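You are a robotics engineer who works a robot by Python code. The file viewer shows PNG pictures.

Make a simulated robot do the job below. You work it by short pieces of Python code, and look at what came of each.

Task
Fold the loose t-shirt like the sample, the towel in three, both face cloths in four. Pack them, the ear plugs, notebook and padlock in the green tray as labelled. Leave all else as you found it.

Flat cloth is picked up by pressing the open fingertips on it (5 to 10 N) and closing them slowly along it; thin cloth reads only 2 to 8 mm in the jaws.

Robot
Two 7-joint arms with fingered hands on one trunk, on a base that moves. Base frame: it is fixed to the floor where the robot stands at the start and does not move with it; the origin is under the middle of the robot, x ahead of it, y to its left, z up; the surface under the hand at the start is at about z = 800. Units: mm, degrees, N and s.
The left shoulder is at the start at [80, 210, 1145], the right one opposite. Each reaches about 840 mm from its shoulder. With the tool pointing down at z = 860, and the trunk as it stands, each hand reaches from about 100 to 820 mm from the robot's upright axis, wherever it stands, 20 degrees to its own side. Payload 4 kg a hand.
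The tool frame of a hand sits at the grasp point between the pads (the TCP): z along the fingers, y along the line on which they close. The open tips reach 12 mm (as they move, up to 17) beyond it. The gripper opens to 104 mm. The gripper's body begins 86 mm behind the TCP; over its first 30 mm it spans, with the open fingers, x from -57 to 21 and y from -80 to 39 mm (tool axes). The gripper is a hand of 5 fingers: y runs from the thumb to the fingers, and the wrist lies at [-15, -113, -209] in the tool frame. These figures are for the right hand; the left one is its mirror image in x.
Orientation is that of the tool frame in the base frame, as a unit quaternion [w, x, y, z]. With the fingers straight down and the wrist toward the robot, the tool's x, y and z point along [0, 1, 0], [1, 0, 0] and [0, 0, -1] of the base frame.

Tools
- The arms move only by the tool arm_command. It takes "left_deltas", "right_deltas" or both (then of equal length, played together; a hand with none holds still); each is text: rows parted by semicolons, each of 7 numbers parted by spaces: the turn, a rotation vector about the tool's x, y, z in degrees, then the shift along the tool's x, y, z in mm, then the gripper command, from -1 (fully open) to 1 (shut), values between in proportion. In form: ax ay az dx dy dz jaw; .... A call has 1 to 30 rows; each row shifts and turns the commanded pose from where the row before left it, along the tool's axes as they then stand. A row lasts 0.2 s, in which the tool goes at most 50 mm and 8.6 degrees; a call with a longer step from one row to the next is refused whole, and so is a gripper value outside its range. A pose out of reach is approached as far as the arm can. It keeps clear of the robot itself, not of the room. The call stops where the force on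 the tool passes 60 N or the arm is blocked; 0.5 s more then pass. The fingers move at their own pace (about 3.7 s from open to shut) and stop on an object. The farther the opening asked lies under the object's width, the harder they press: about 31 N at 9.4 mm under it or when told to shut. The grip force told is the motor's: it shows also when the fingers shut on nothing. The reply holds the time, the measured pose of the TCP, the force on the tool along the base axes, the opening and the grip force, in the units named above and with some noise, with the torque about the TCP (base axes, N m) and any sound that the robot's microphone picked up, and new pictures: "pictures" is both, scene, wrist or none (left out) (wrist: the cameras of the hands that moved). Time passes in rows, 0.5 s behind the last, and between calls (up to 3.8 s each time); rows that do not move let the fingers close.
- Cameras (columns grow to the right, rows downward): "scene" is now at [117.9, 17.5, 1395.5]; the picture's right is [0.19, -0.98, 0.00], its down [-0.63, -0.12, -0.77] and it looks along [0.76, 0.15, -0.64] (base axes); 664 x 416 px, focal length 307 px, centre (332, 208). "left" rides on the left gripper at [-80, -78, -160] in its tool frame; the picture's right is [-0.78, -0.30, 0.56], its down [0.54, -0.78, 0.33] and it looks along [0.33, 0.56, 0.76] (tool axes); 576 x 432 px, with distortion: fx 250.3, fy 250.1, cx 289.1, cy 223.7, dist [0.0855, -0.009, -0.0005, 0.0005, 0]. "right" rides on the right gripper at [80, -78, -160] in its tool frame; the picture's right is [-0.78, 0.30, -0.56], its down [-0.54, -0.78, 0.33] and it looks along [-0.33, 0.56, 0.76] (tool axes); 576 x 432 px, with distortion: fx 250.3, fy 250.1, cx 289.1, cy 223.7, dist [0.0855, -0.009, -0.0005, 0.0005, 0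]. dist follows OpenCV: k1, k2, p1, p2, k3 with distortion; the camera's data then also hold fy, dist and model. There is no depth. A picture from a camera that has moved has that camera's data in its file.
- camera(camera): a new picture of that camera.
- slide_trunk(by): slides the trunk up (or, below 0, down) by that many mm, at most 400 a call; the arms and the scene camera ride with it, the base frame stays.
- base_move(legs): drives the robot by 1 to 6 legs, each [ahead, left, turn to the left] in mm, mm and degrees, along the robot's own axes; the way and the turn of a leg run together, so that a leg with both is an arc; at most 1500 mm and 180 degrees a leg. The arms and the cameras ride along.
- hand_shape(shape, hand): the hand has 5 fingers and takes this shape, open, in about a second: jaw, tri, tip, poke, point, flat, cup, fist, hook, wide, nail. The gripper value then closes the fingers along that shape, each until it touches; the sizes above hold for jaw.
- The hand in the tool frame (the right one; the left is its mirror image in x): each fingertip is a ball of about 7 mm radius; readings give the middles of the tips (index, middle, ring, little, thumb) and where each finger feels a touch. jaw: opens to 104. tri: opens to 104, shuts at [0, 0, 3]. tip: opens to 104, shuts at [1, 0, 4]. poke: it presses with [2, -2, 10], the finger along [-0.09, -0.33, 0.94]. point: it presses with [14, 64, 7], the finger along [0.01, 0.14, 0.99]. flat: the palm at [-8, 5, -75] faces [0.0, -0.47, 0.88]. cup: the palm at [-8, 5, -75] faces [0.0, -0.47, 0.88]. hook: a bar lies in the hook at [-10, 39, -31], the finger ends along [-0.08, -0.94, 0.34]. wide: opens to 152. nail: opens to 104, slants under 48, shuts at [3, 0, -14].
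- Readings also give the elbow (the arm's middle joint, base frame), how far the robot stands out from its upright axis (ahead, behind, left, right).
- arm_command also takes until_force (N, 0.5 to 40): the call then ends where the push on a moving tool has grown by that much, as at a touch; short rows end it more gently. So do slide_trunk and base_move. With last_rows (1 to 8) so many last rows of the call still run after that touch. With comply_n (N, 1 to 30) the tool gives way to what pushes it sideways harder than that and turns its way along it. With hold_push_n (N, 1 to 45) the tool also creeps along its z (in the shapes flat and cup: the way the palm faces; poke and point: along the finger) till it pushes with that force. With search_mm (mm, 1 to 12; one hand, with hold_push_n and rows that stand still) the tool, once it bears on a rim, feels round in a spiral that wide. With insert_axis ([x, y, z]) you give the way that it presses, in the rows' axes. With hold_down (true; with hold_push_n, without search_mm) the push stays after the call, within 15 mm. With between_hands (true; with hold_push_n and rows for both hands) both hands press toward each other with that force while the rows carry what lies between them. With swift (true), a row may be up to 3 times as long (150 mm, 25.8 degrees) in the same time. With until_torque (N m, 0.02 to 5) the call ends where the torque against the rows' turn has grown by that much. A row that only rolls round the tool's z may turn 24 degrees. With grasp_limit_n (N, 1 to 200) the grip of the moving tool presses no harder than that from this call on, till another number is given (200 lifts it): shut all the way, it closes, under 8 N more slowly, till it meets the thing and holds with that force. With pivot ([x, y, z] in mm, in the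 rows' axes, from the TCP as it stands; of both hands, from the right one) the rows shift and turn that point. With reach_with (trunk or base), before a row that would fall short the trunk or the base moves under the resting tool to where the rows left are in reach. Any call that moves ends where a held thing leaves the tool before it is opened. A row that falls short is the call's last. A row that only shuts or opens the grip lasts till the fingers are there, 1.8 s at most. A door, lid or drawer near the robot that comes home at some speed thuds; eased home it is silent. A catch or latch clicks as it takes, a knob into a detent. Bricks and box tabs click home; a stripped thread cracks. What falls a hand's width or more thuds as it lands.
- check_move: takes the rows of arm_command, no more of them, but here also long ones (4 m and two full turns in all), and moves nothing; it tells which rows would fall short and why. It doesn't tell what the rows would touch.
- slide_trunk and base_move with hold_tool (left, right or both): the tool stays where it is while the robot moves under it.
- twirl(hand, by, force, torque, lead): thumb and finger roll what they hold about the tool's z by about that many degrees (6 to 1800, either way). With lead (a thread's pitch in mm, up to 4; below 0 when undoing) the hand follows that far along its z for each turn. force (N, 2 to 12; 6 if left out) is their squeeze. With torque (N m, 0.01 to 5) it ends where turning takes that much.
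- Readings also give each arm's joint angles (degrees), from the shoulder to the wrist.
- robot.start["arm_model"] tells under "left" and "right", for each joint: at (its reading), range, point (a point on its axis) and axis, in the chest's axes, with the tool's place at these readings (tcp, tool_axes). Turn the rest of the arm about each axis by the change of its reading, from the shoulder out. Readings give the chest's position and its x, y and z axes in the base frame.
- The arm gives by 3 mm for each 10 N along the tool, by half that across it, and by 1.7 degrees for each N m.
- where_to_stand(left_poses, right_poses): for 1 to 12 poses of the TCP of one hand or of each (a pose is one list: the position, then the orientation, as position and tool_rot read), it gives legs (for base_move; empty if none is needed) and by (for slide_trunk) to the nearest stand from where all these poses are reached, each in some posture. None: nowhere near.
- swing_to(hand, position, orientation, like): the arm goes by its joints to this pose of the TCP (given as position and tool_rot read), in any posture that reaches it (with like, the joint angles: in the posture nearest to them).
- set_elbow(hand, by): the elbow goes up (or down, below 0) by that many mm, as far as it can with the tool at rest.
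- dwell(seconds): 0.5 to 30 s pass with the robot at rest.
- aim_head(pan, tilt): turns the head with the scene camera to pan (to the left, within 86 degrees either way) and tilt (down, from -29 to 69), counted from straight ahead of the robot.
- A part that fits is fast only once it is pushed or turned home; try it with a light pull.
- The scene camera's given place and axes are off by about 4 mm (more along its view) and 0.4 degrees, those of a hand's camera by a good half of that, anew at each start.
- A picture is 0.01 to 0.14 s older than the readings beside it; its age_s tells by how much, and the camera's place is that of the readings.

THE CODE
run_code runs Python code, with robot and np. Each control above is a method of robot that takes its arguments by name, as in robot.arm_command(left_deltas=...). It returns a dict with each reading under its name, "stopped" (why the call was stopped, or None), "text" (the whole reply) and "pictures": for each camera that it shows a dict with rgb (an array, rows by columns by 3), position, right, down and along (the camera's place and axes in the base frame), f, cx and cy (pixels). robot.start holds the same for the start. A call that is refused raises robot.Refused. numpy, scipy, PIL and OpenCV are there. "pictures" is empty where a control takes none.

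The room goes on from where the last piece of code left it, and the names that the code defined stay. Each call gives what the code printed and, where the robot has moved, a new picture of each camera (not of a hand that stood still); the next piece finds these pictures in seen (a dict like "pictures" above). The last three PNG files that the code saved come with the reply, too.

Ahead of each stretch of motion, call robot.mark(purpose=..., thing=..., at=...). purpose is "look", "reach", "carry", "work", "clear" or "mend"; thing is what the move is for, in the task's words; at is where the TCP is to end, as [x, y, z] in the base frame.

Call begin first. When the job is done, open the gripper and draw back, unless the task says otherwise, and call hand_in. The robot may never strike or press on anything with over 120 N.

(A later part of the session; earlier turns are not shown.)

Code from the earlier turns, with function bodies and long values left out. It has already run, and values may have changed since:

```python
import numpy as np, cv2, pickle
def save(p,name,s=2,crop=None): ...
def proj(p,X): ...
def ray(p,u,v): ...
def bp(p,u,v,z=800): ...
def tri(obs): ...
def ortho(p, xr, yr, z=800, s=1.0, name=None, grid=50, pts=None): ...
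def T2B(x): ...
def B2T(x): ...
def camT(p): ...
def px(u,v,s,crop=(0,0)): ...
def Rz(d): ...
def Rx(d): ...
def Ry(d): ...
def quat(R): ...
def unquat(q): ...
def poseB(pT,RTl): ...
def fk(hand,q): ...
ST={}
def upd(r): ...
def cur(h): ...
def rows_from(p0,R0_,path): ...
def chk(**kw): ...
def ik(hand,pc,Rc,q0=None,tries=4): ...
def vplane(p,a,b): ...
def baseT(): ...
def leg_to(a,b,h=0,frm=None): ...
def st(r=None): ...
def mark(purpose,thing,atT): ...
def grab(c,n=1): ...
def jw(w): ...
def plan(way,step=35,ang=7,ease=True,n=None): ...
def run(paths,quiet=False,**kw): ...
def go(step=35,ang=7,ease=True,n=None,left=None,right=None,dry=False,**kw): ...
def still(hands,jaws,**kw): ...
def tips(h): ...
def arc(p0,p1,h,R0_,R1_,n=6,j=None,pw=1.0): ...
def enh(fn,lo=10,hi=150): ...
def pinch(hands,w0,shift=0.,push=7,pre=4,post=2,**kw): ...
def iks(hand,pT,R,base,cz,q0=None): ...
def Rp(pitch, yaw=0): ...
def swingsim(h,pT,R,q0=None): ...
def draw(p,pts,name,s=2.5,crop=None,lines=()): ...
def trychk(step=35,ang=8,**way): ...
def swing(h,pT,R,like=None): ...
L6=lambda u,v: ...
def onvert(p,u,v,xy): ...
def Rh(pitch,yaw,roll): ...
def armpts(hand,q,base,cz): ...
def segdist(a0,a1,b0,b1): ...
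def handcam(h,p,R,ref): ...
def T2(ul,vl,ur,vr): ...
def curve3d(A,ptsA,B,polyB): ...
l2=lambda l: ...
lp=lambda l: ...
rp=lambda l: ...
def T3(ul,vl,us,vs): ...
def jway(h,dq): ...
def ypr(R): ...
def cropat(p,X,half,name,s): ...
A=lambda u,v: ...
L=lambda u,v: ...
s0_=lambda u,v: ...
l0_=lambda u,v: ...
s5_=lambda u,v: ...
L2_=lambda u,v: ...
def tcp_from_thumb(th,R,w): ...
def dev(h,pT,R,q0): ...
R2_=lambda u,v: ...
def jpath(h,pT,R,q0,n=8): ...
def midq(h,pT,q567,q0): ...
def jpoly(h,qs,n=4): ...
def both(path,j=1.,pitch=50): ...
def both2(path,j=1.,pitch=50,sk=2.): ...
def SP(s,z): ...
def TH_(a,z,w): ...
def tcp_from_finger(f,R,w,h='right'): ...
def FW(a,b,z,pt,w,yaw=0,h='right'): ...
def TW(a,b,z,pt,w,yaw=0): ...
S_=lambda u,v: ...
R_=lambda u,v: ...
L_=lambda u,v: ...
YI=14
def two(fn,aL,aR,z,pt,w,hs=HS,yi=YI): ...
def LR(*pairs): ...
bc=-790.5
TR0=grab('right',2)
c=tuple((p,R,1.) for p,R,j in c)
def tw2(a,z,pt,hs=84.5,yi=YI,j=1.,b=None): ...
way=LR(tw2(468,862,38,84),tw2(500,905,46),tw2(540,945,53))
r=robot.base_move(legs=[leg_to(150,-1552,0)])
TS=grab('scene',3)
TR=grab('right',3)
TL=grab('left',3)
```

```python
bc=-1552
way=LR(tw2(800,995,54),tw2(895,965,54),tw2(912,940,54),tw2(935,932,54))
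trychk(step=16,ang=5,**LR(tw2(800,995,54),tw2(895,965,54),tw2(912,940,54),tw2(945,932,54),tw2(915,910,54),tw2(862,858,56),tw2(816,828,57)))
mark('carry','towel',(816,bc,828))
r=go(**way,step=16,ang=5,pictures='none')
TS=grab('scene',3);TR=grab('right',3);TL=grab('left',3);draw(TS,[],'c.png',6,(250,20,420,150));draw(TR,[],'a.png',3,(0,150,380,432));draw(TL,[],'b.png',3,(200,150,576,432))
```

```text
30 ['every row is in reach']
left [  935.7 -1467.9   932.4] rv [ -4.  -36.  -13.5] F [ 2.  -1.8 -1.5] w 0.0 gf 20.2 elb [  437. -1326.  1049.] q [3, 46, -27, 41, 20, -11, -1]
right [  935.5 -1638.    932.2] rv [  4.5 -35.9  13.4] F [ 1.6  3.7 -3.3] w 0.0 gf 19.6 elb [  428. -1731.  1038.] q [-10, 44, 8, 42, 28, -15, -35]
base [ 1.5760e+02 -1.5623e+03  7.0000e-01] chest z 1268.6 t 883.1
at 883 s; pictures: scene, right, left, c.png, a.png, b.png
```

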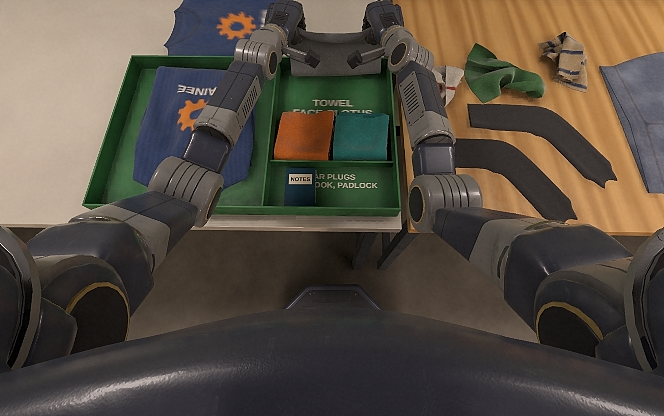

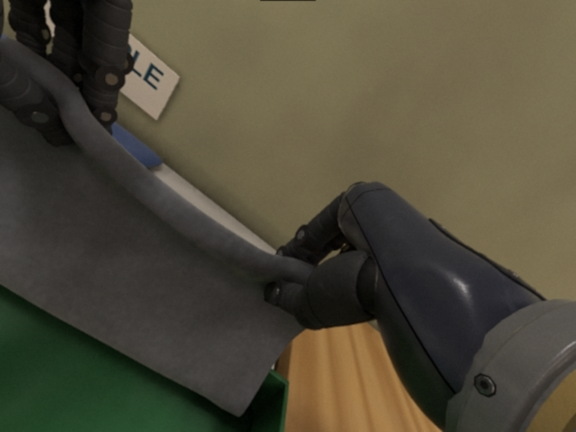

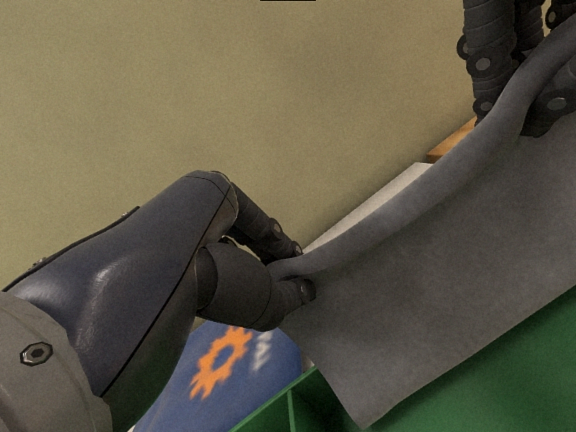

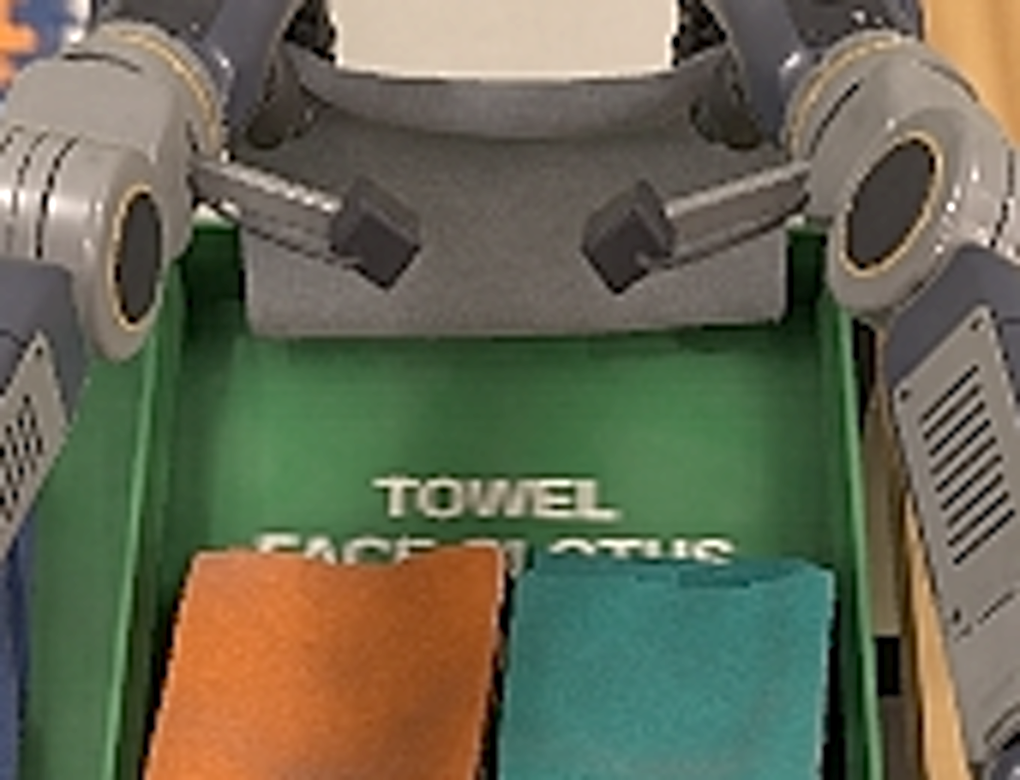

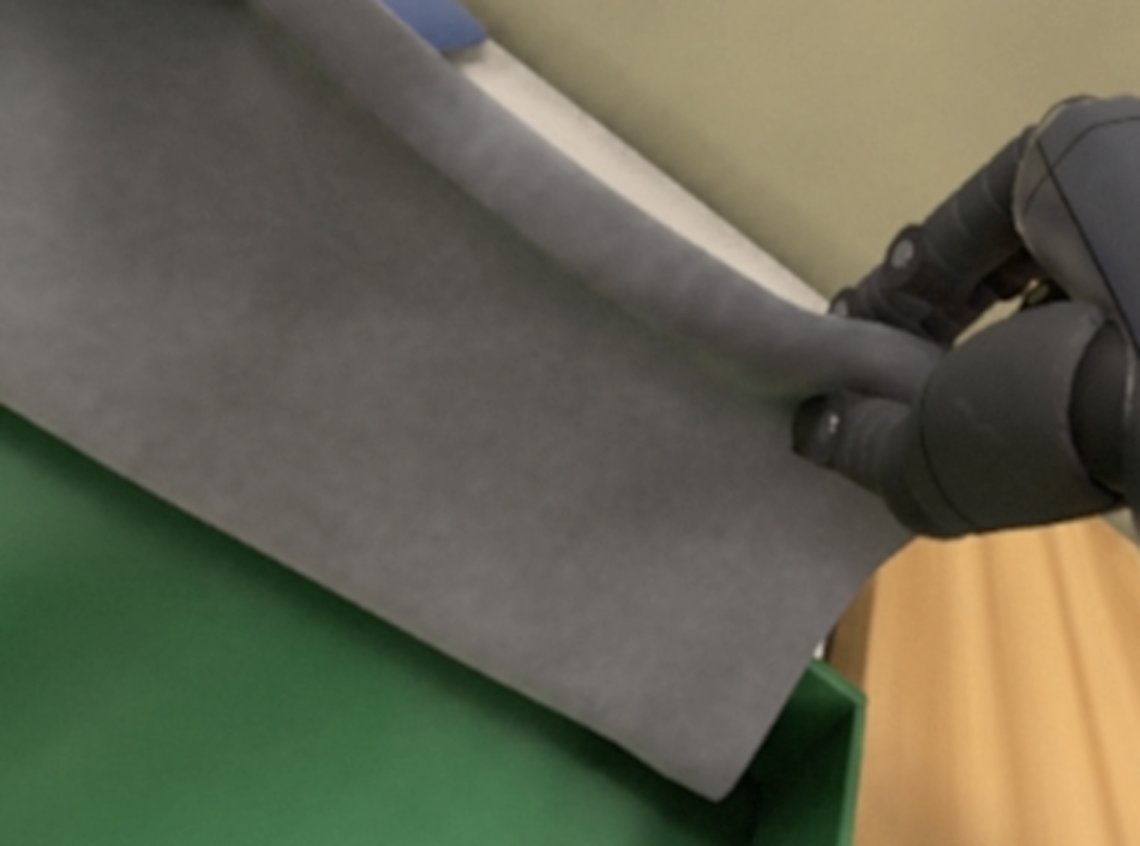

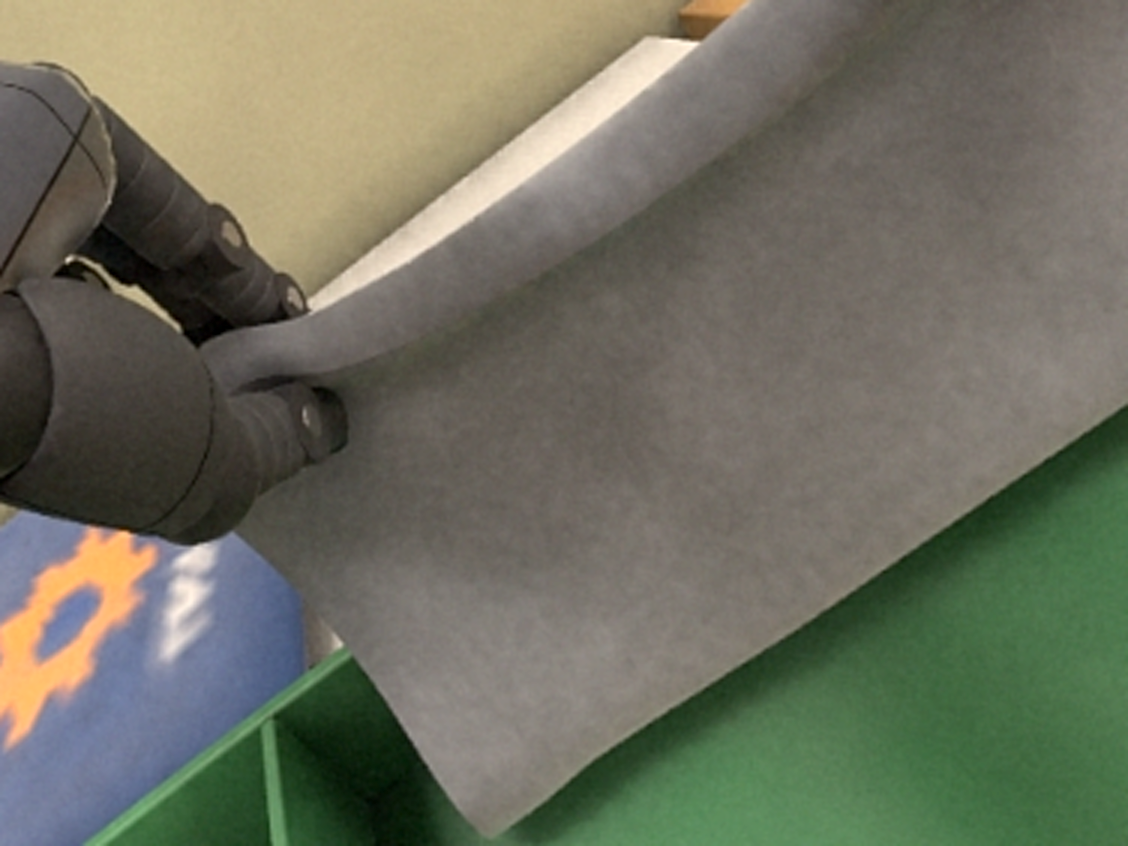

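```python
print(cur('left'),cur('right'))
```

```text
(array([  935.70899622, -1467.91577224,   932.4       ]), array([[ 0.23893915,  0.7836781 ,  0.57337311],
       [ 0.9710176 , -0.1963221 , -0.13631751],
       [ 0.00573677,  0.58932697, -0.80787426]])) (array([  935.47720528, -1637.97895542,   932.2       ]), array([[-0.24054225,  0.7845123 ,  0.57155916],
       [ 0.9706369 ,  0.19329268,  0.14318501],
       [ 0.0018522 ,  0.58921846, -0.80797164]]))
at 883 s; pictures: none, as the robot has not moved
```

```python
pS=grab('scene',3);pL=grab('left',3);pR=grab('right',3)
draw(pS,[],'s.png',2.2)
draw(pL,[],'l.png',2.2)
draw(pR,[],'r.png',2.2)
print(ST.keys())
```

```text
dict_keys(['stopped', 'clock', 'left_position', 'left_tool_rot', 'left_ft_force', 'left_torque', 'left_grip_width', 'left_grip_force', 'left_shape', 'left_fingertips', 'left_joint angles', 'left_elbow', 'right_position', 'right_tool_rot', 'right_ft_force', 'right_torque', 'right_grip_width', 'right_grip_force', 'right_shape', 'right_fingertips', 'right_joint angles', 'right_elbow', 'trunk travel left (down, up)', 'robot x, y, heading', 'stands out', 'chest position', 'chest axes', 'head pan, tilt', 'arm_model', 'left_mean force', 'right_mean force', "left joints allow a turn about the tool's z of", "right joints allow a turn about the tool's z of", 'stopped in row 2 (left hand)', 'right hand out of reach, approached as far as the arm can', 'left_touch', 'stopped in row 3 (left hand)', 'left hand out of reach, approached as far as the arm can', 'stopped in row 7 (right hand)', 'stopped in row 10 (right hand)', 'stopped in row 8 (left hand)', 'stopped in row 11 (right hand)'])
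at 883 s; pictures: s.png, l.png, r.png
```

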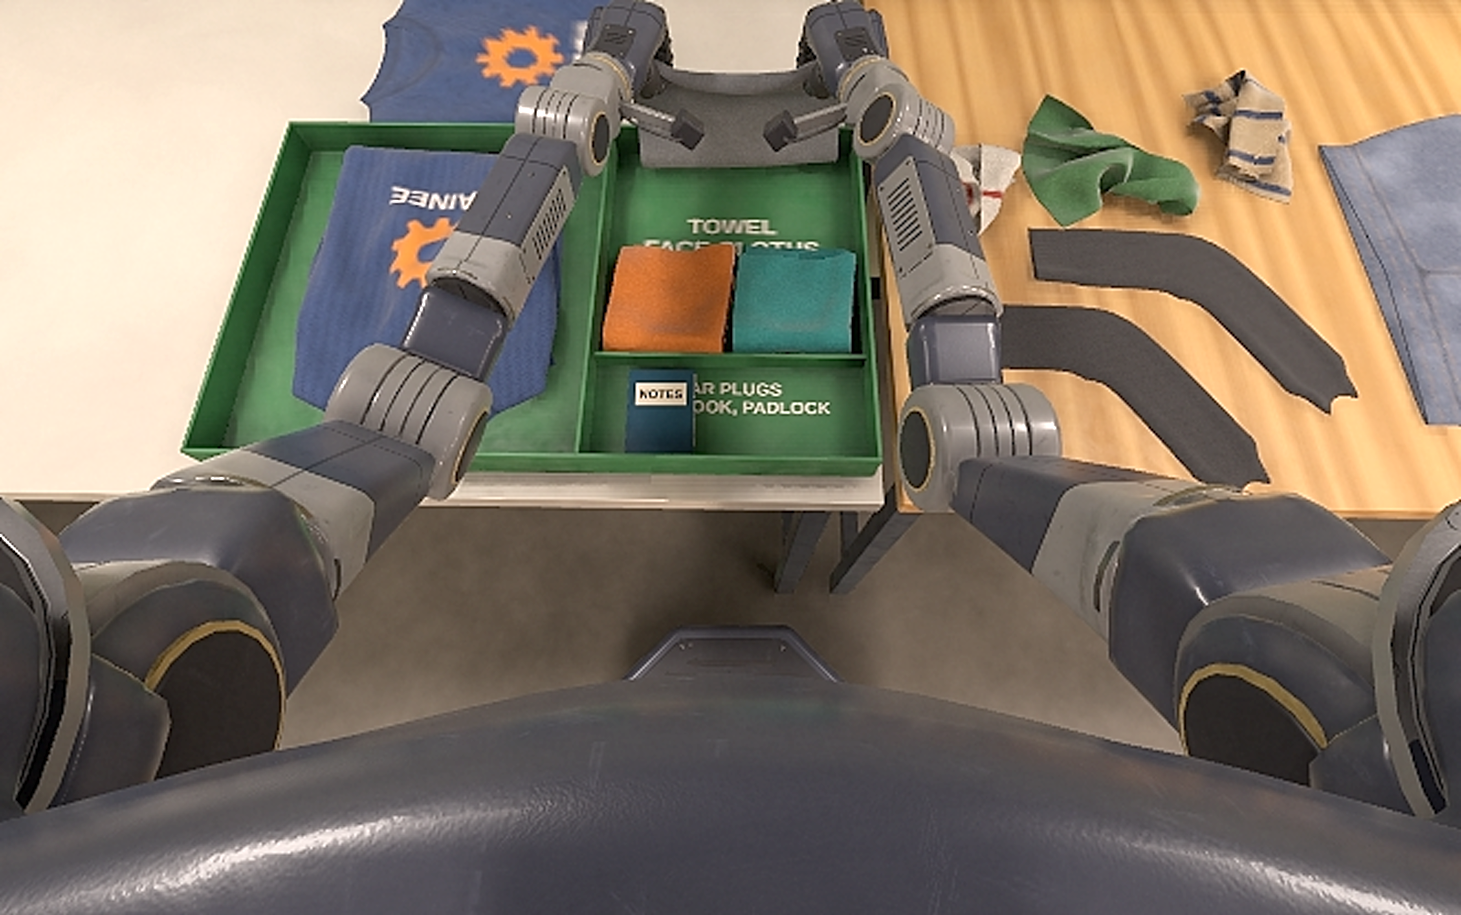

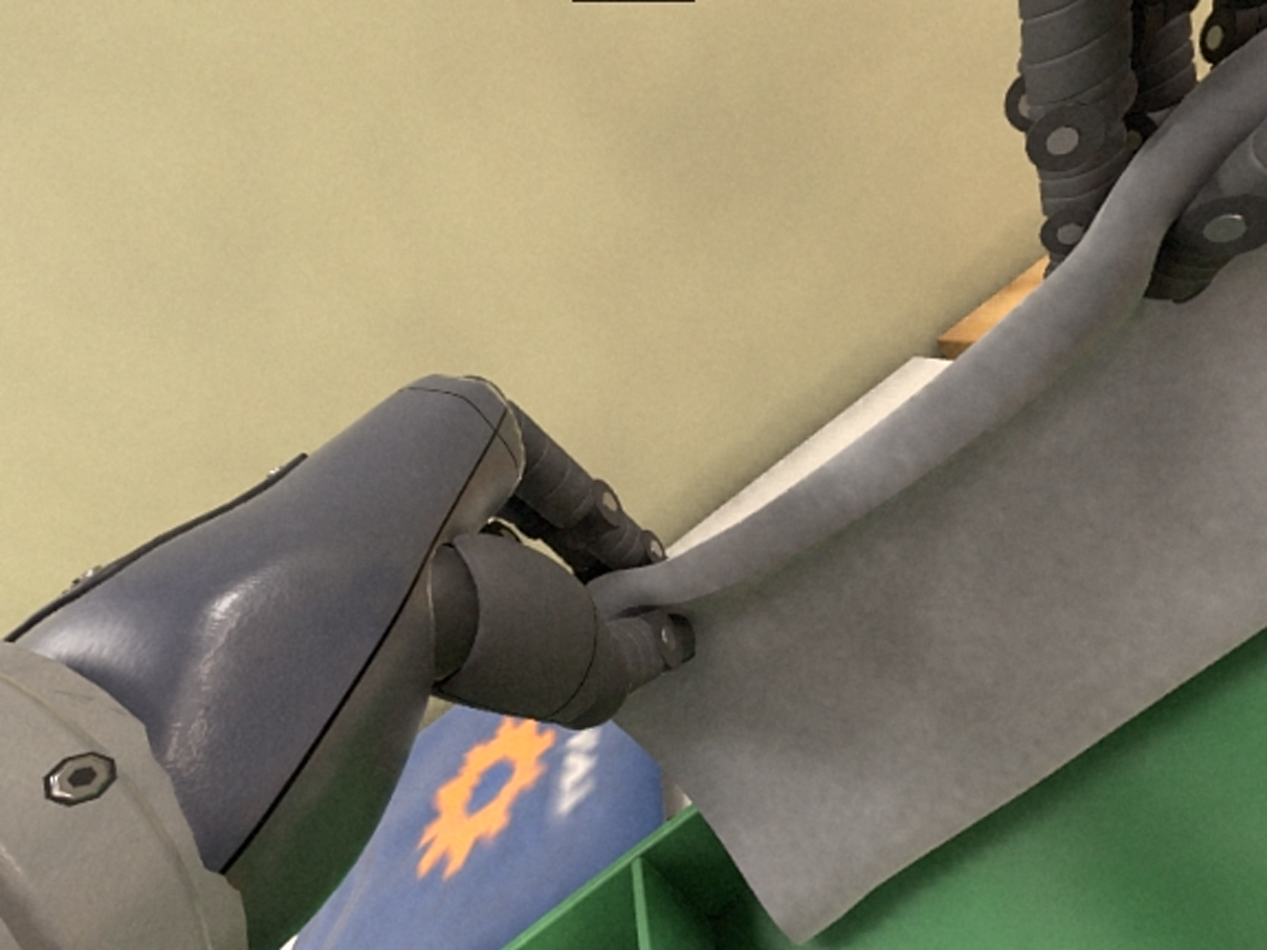

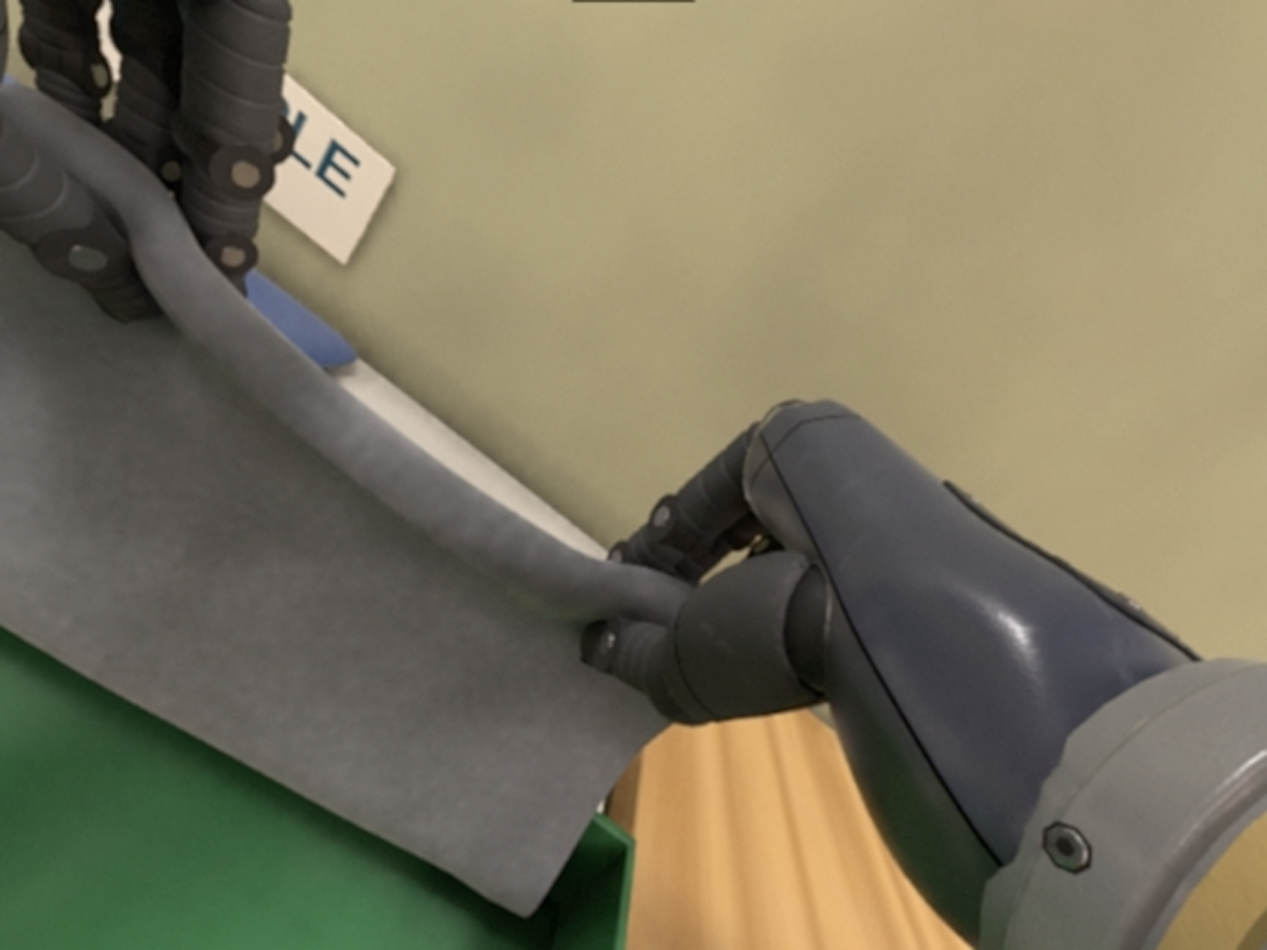

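```python
f=lambda x,y,s=2.2:(x/s-.5,y/s-.5)
print(tri([(pL,*f(803,943)),(pS,*f(641,165))]))
print(tri([(pR,*f(528,916)),(pS,*f(838,161))]))
for z in (804,815,825,835):
    print(z,bp(pL,*f(803,943),z).round(),bp(pL,*f(1267,630),z).round(),bp(pR,*f(528,916),z).round(),bp(pR,*f(0,630),z).round(),bp(pS,*f(741,166),z).round())
print('wall top', bp(pL,*f(636,860),850).round(), bp(pR,*f(633,842),850).round())
print(tips('left'),tips('right'),ST['left_grip_width'],ST['right_grip_width'])
```

```text
(array([  893.8, -1438.3,   824.4]), array([0.6, 0.6]))
(array([  924.1, -1689.9,   804.6]), array([0.8, 0.8]))
804 [  907. -1431.   804.] [  912. -1614.   804.] [  925. -1691.   804.] [  911. -1488.   804.] [  914. -1564.   804.]
815 [  900. -1435.   815.] [  905. -1609.   815.] [  917. -1686.   815.] [  903. -1494.   815.] [  903. -1564.   815.]
825 [  893. -1439.   825.] [  898. -1604.   825.] [  909. -1681.   825.] [  896. -1499.   825.] [  893. -1563.   825.]
835 [  886. -1443.   835.] [  891. -1599.   835.] [  902. -1677.   835.] [  889. -1504.   835.] [  884. -1563.   835.]
wall top [  932. -1395.   850.] [  936. -1705.   850.]
[[  939.  -1474.9   930.5]
 [  942.7 -1458.6   931.2]
 [  942.4 -1441.3   930.5]
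 [  940.2 -1425.6   943.3]
 [  926.4 -1467.1   920.7]] [[  938.4 -1629.1   931.9]
 [  944.4 -1647.1   930.6]
 [  942.8 -1665.9   931.1]
 [  939.5 -1680.1   942.4]
 [  927.  -1639.7   920.5]] 0.0 0.0
at 883 s; pictures: none, as the robot has not moved
```

```python
mark('carry','towel',(816,-1552,828))
r=go(**LR(tw2(908,928,54)),step=10,pictures='none')
pS=grab('scene',3);pL=grab('left',3);pR=grab('right',3)
draw(pS,[],'s.png',4,(200,0,460,170))
draw(pL,[],'l.png',2.2)
draw(pR,[],'r.png',2.2)
```

```text
left [  907.2 -1467.5   928.2] rv [ -4.9 -35.6 -13.7] F [ 3.4 -1.1 -1.8] w 0.0 gf 19.6 elb [  410. -1321.  1027.] q [5, 40, -26, 50, 18, -14, -1]
right [  907.5 -1636.7   928.2] rv [  4.5 -35.9  13.4] F [ 4.3  2.9 -3.1] w 0.0 gf 20.1 elb [  400. -1726.  1019.] q [-13, 38, 11, 52, 23, -18, -31]
base [ 1.5760e+02 -1.5623e+03  7.0000e-01] chest z 1268.6 t 884.2
at 884 s; pictures: scene, right, left, s.png, l.png, r.png
```

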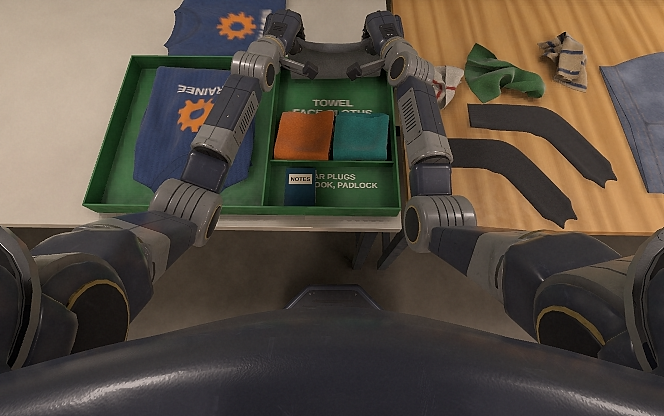

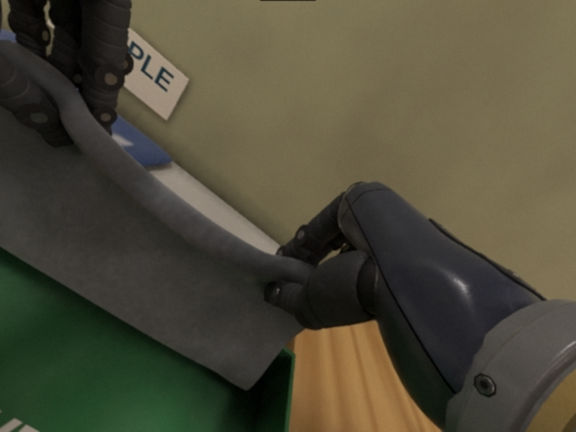

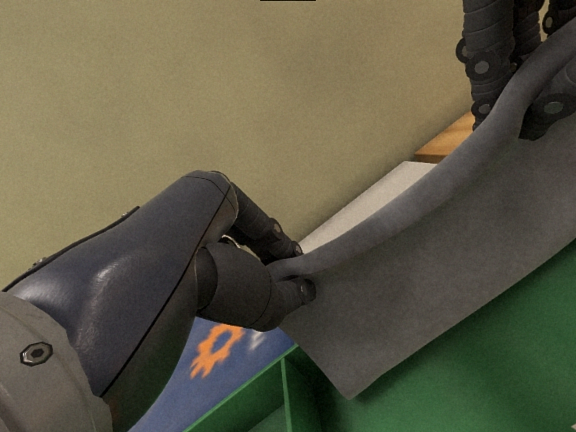

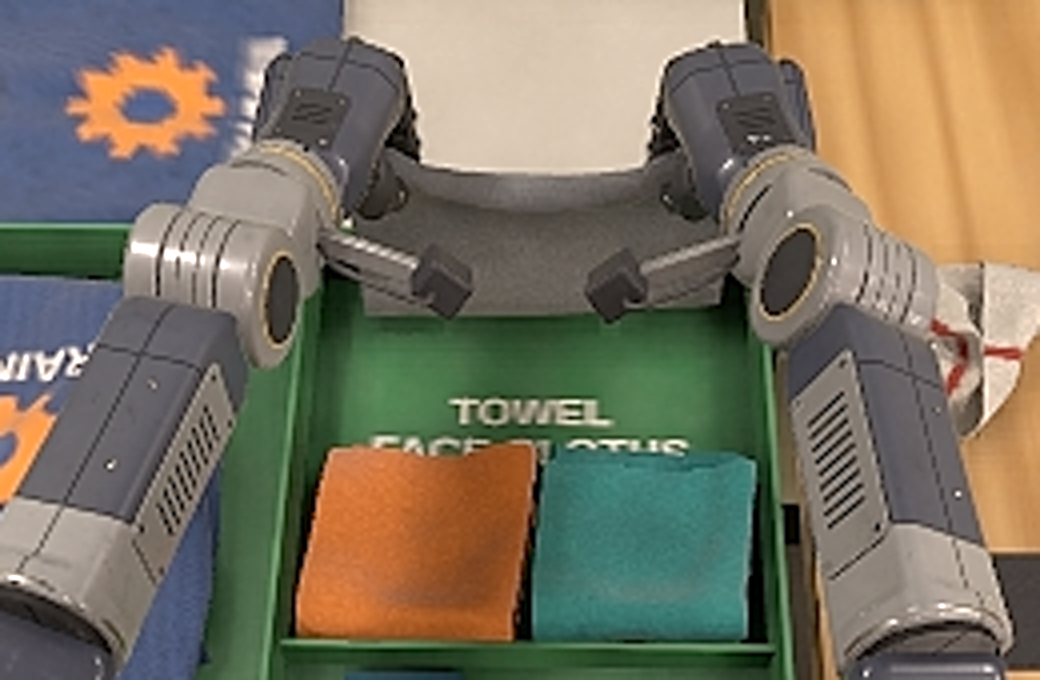

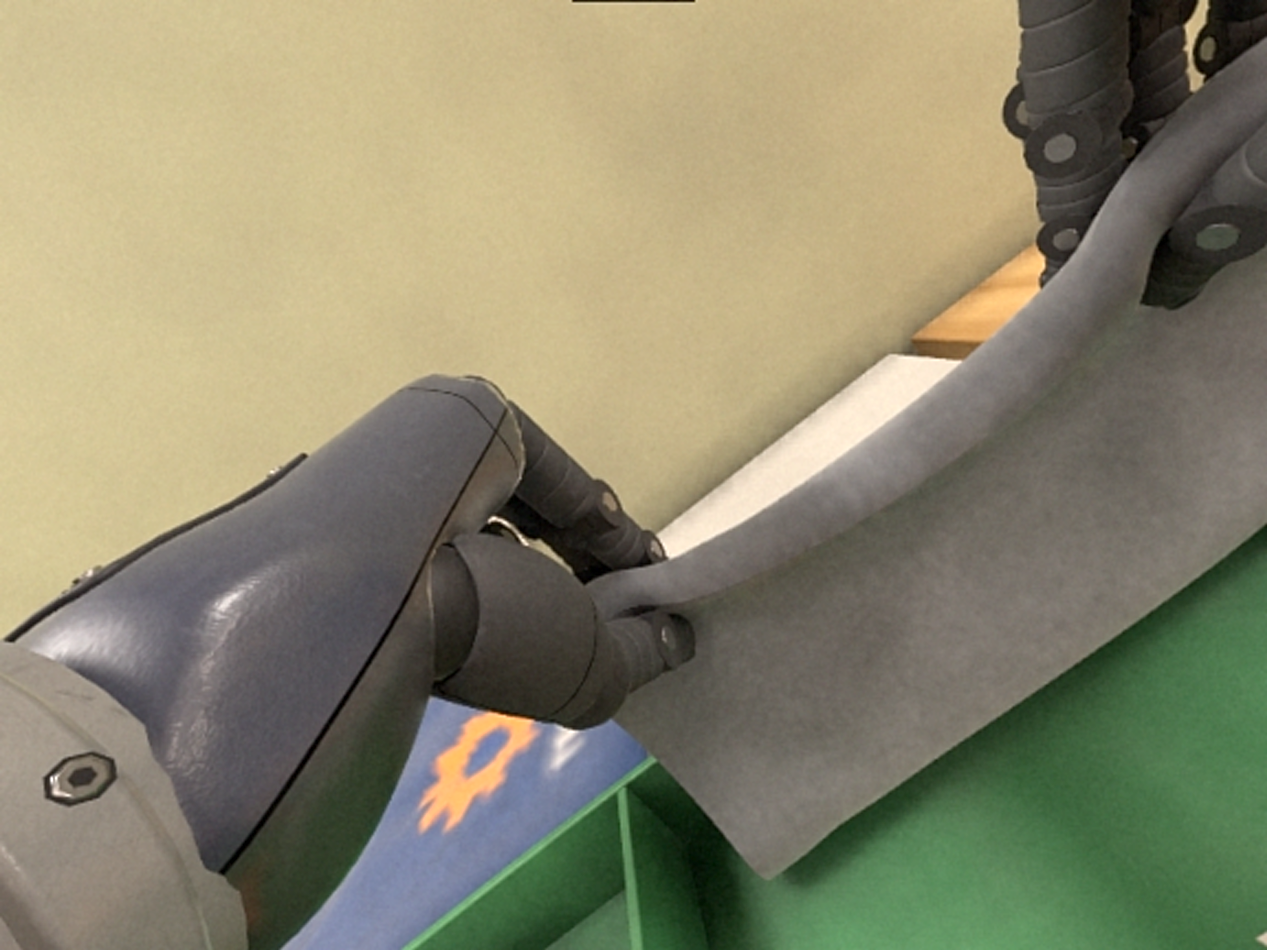

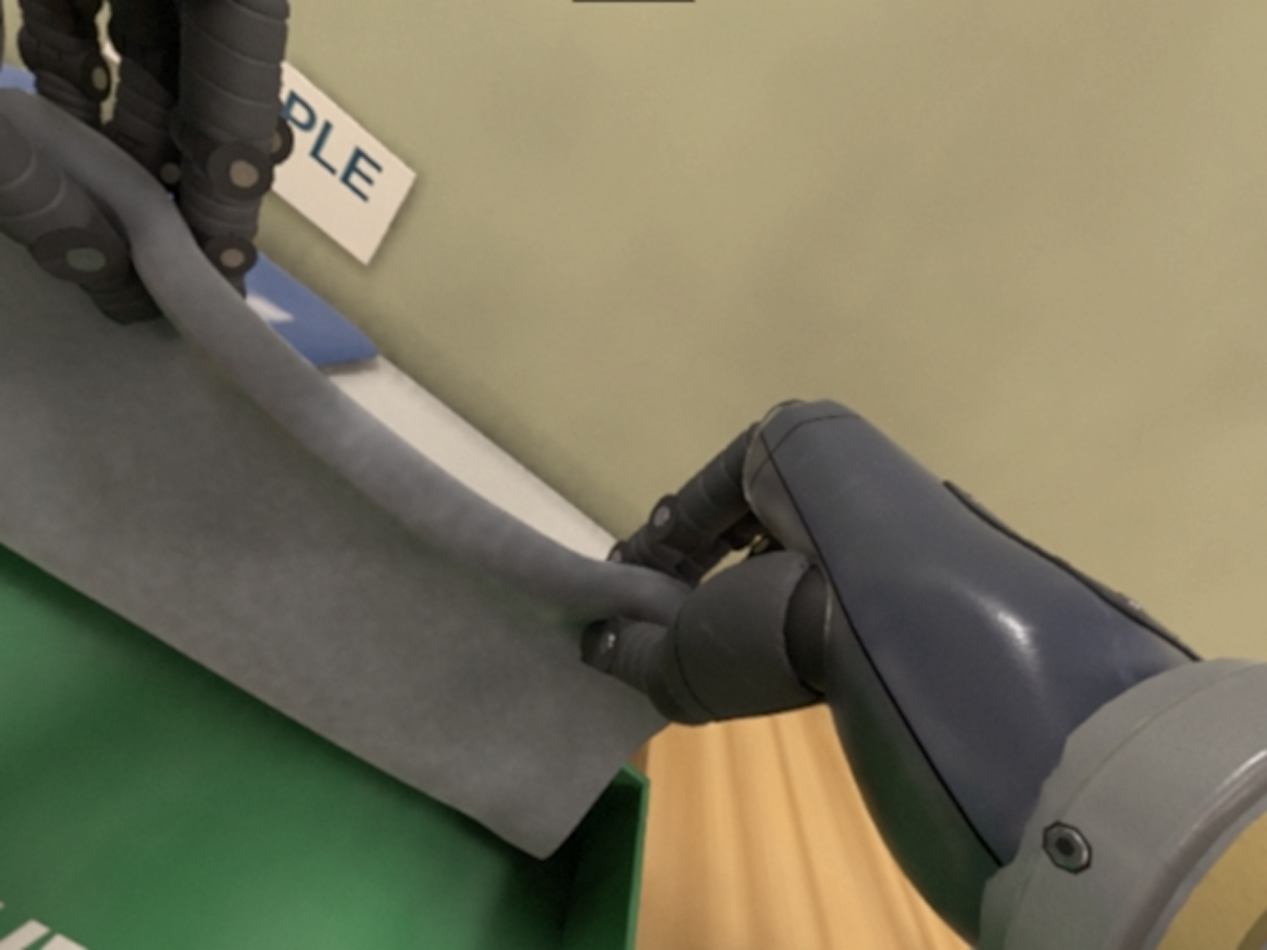

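```python
fs=lambda x,y:(x/4+200-.5,y/4-.5)
print(tri([(pL,*f(770,879)),(pS,*fs(367,316))]))
print(tri([(pR,*f(544,859)),(pS,*fs(720,305))]))
for z in (804,810,815,825,835):
    print(z,bp(pL,*f(770,879),z).round(),bp(pL,*f(1267,525),z).round(),bp(pR,*f(544,859),z).round(),bp(pR,*f(0,545),z).round(),bp(pS,*fs(540,315),z).round())
print('wall top', bp(pL,*f(622,787),850).round(), bp(pR,*f(646,782),850).round())
```

```text
(array([  881.4, -1438.9,   824.9]), array([1.5, 1.5]))
(array([  917.7, -1687.8,   800.8]), array([1.6, 1.6]))
804 [  899. -1430.   804.] [  909. -1651.   804.] [  917. -1687.   804.] [  902. -1460.   804.] [  902. -1559.   804.]
810 [  895. -1432.   810.] [  904. -1647.   810.] [  912. -1685.   810.] [  898. -1464.   810.] [  896. -1559.   810.]
815 [  891. -1434.   815.] [  900. -1643.   815.] [  907. -1682.   815.] [  894. -1467.   815.] [  891. -1559.   815.]
825 [  883. -1438.   825.] [  892. -1636.   825.] [  899. -1678.   825.] [  886. -1474.   825.] [  882. -1559.   825.]
835 [  875. -1441.   835.] [  884. -1629.   835.] [  890. -1674.   835.] [  878. -1480.   835.] [  872. -1559.   835.]
wall top [  933. -1396.   850.] [  935. -1704.   850.]
at 884 s; pictures: none, as the robot has not moved
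```

```python
r=go(**LR(tw2(900,916,53),tw2(880,908,52),tw2(860,893,52),tw2(842,872,53)),step=10,pictures='none')
pS=grab('scene',3);pL=grab('left',3);pR=grab('right',3)
draw(pS,[],'s.png',4,(200,0,460,170))
draw(pL,[],'l.png',2.2)
draw(pR,[],'r.png',2.2)
```

```text
left [  842.  -1467.3   871.8] rv [ -4.2 -36.7 -13.5] F [ 3.6 -1.2 -0.7] w 0.0 gf 20.5 elb [  342. -1328.   989.] q [6, 25, -23, 60, 11, -9, -2]
right [  841.5 -1636.5   872.3] rv [  4.5 -36.5  13.4] F [-0.   2.6 -2.2] w 0.0 gf 20.2 elb [  334. -1742.   985.] q [-13, 23, 7, 61, 28, -12, -32]
base [ 1.5760e+02 -1.5623e+03  7.0000e-01] chest z 1268.6 t 886.9
at 887 s; pictures: scene, right, left, s.png, l.png, r.png
```

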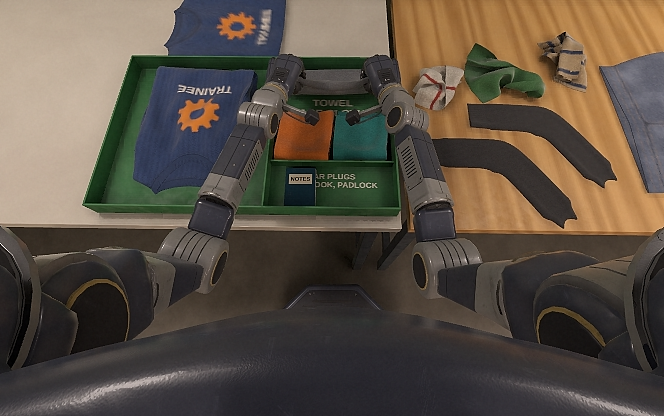

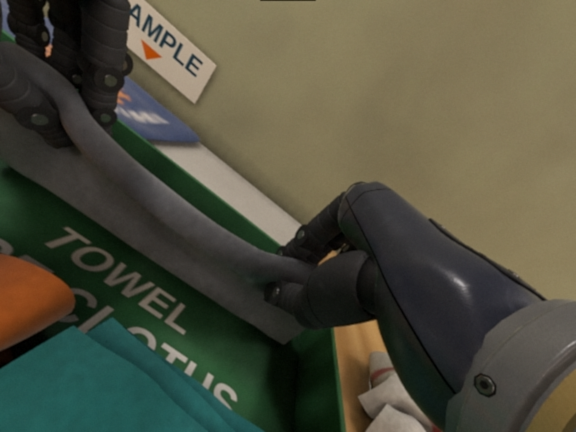

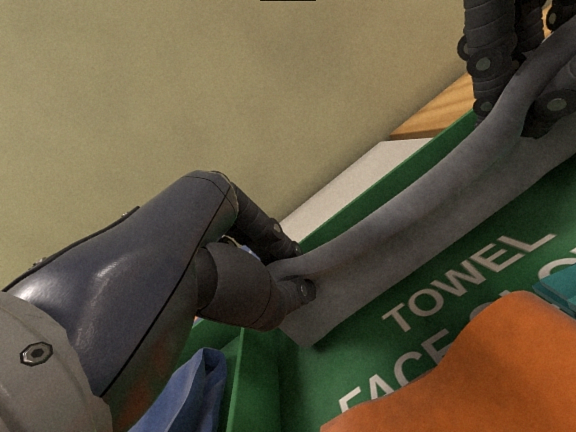

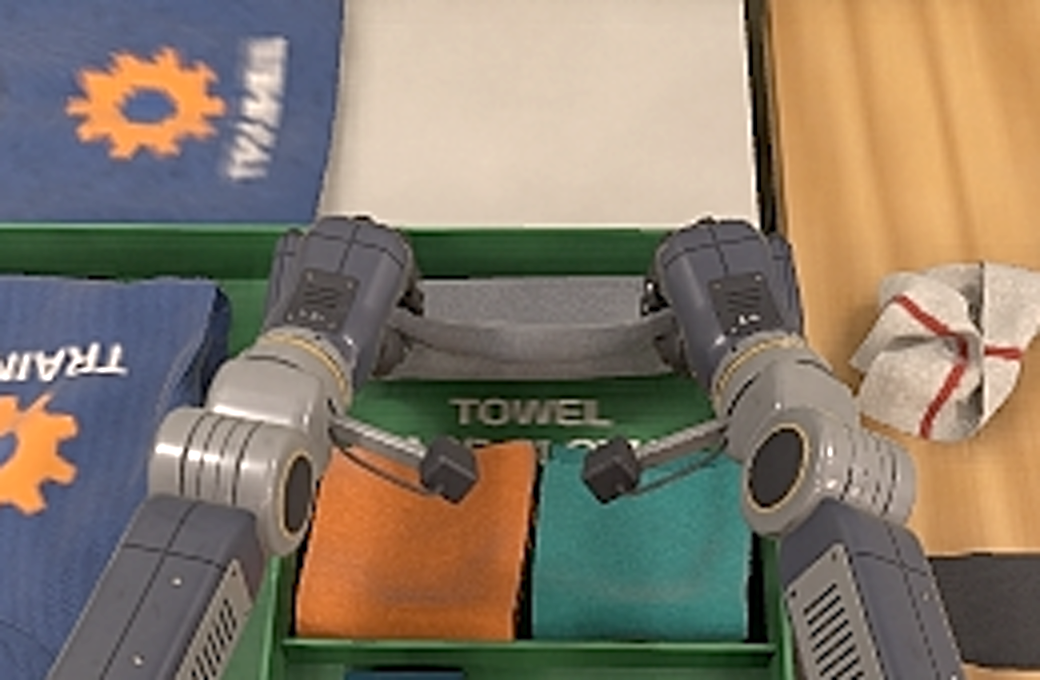

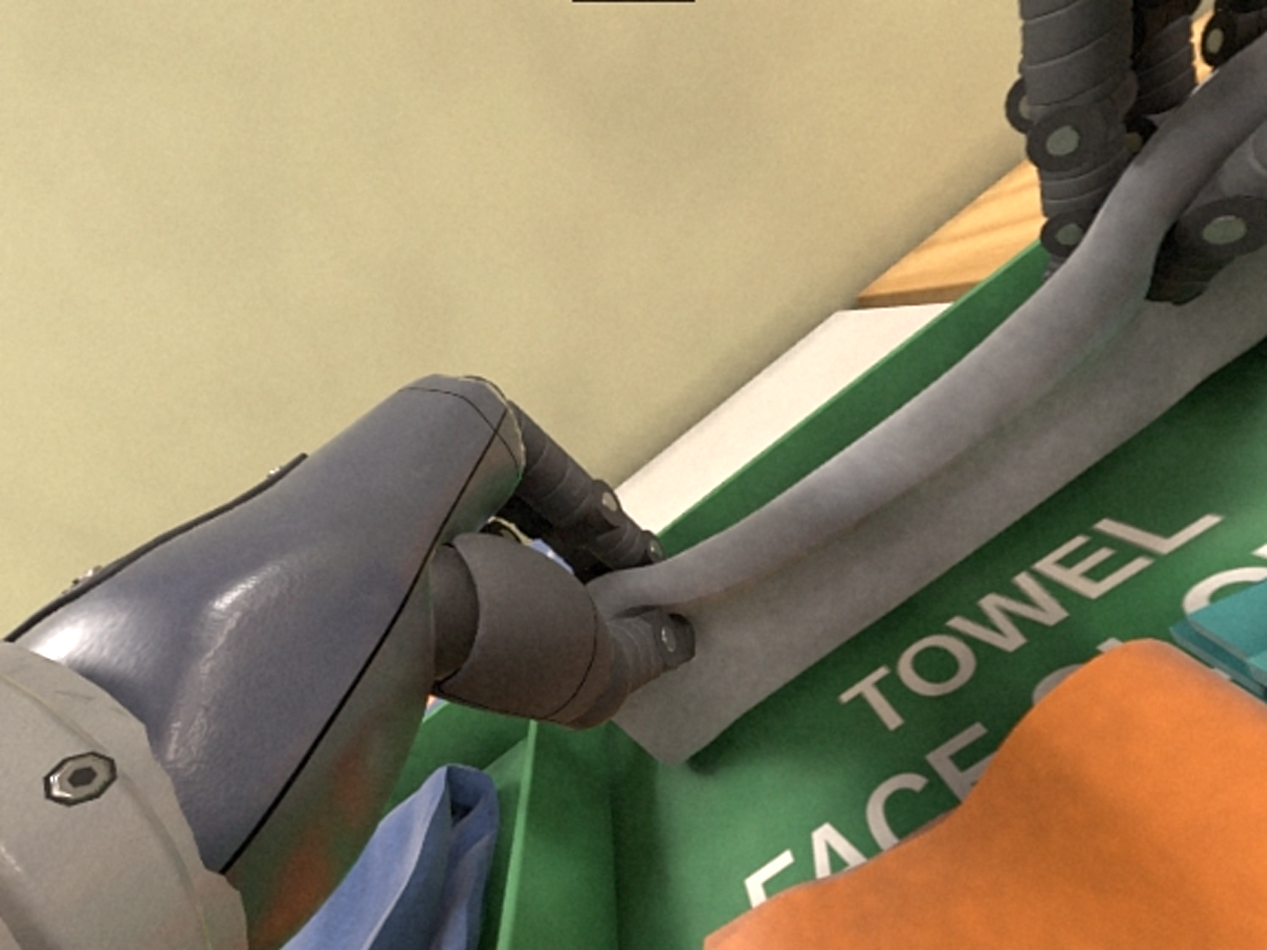

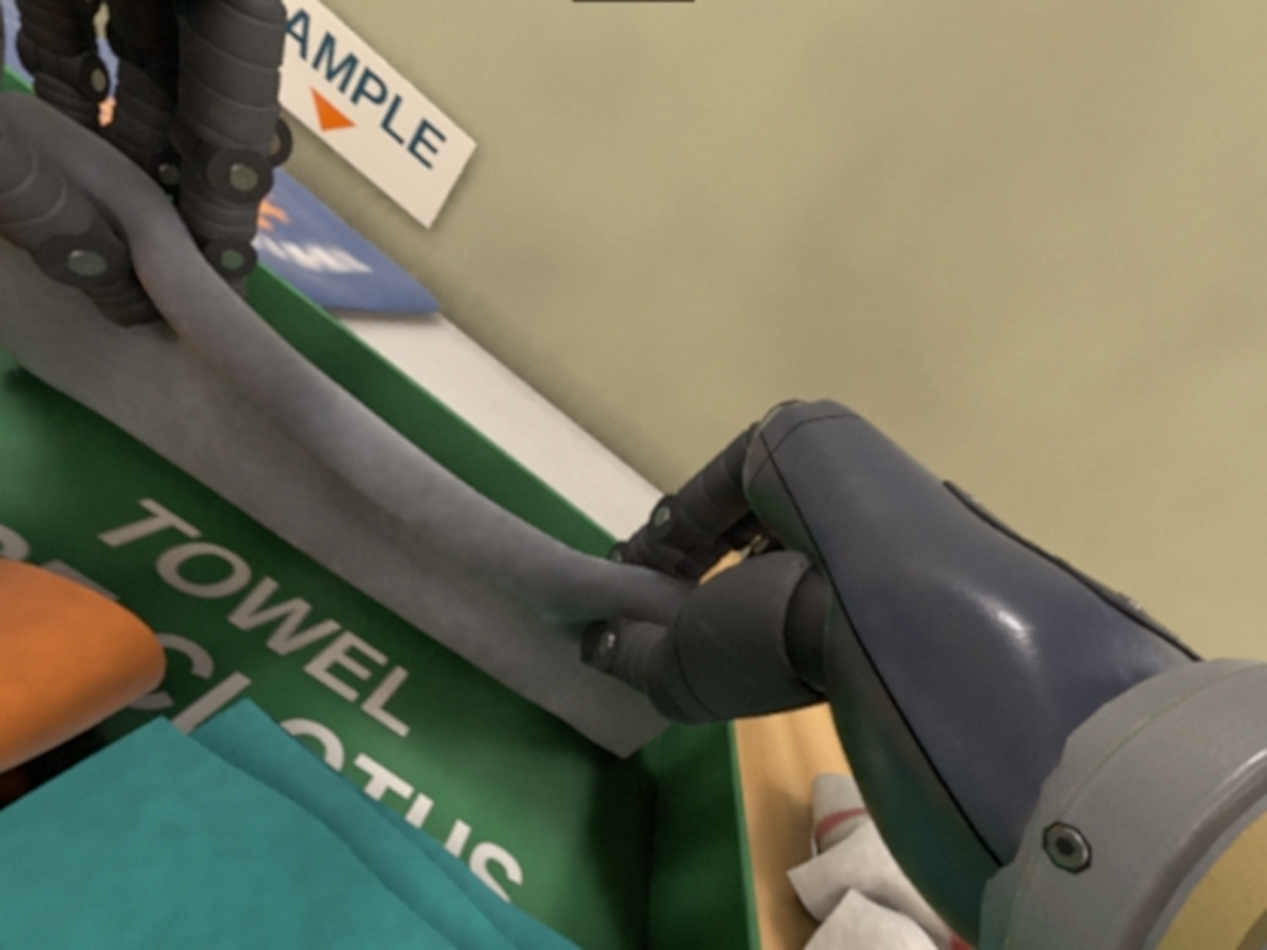

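```python
for z in (804,812,820,828):
    print(z,'far',bp(pS,*fs(540,277),z).round(),'belly',bp(pS,*fs(540,379),z).round(),bp(pL,*f(675,766),z).round(),bp(pR,*f(625,757),z).round())
print('wall',bp(pS,*fs(540,229),850).round(), proj(pS,np.array([934,-1560,804.])), fs(540,277))
print('cloth ends', bp(pS,*fs(430,447),830).round(),bp(pS,*fs(650,455),820).round())
draw(pS,[],'s.png',8,(270,40,400,125))
```

```text
804 far [  937. -1558.   804.] belly [  845. -1559.   804.] [  849. -1429.   804.] [  862. -1686.   804.]
812 far [  929. -1558.   812.] belly [  838. -1559.   812.] [  839. -1433.   812.] [  851. -1681.   812.]
820 far [  921. -1558.   820.] belly [  831. -1559.   820.] [  830. -1437.   820.] [  841. -1676.   820.]
828 far [  913. -1558.   828.] belly [  824. -1559.   828.] [  820. -1442.   828.] [  831. -1671.   828.]
wall [  933. -1558.   850.] [335.08409309  69.55927949] (334.5, 68.75)
cloth ends [  766. -1488.   830.] [  769. -1632.   820.]
at 887 s; pictures: s.png
```

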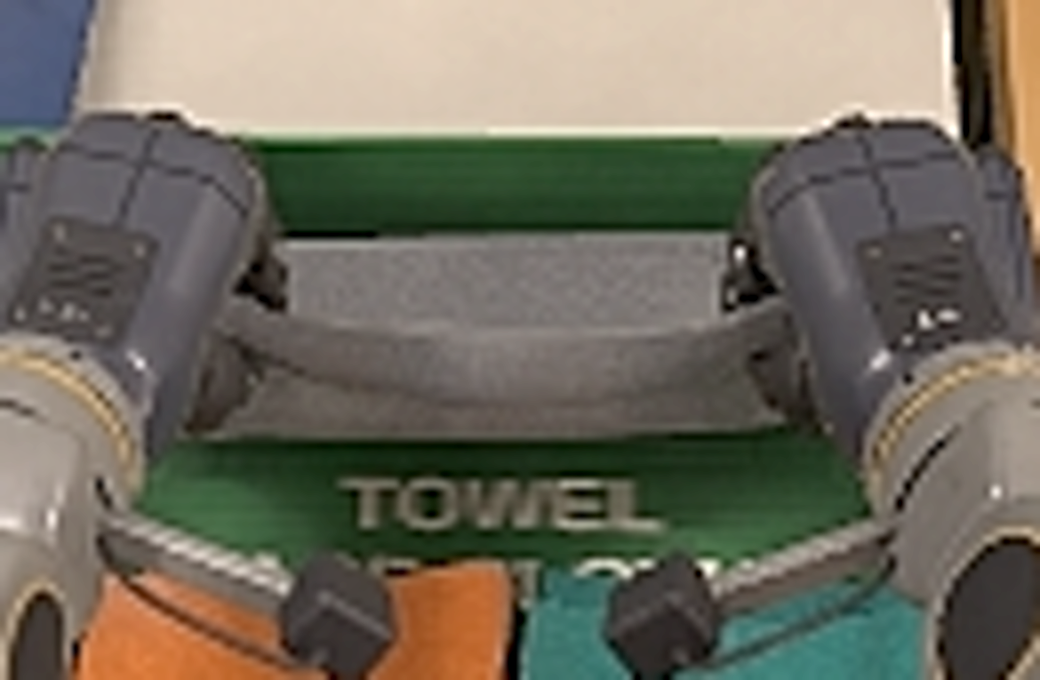

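```python
mark('carry','towel',(808,-1552,832))
r=go(**LR(tw2(824,852,55),tw2(813,839,56),tw2(809,831,57)),step=8,pictures='none')
pS=grab('scene',3);pL=grab('left',3);pR=grab('right',3)
draw(pS,[],'s.png',6,(245,30,425,150))
draw(pL,[],'l.png',2.2)
draw(pR,[],'r.png',2.2)
print(tips('left'),tips('right'))
```

```text
left [  808.9 -1468.1   831.3] rv [ -4.1 -33.  -13.3] F [ 3.7 -1.5  0. ] w 0.0 gf 19.9 elb [  317. -1331.   981.] q [6, 20, -23, 61, 10, -9, -2]
right [  809.3 -1636.9   831. ] rv [  4.  -33.   13.6] F [ 1.1  3.4 -2.5] w 0.0 gf 19.6 elb [  312. -1744.   978.] q [-15, 19, 9, 61, 26, -11, -30]
base [ 1.5760e+02 -1.5623e+03  7.0000e-01] chest z 1268.6 t 889.5
[[  812.1 -1475.    829.2]
 [  815.9 -1458.7   829.8]
 [  816.5 -1441.6   830.9]
 [  814.  -1425.8   842.2]
 [  799.1 -1467.2   820.1]] [[  811.7 -1628.    829.2]
 [  816.2 -1646.7   828.4]
 [  816.6 -1664.9   829.9]
 [  813.8 -1678.9   841.6]
 [  798.7 -1638.2   819.4]]
at 889 s; pictures: scene, right, left, s.png, l.png, r.png
```

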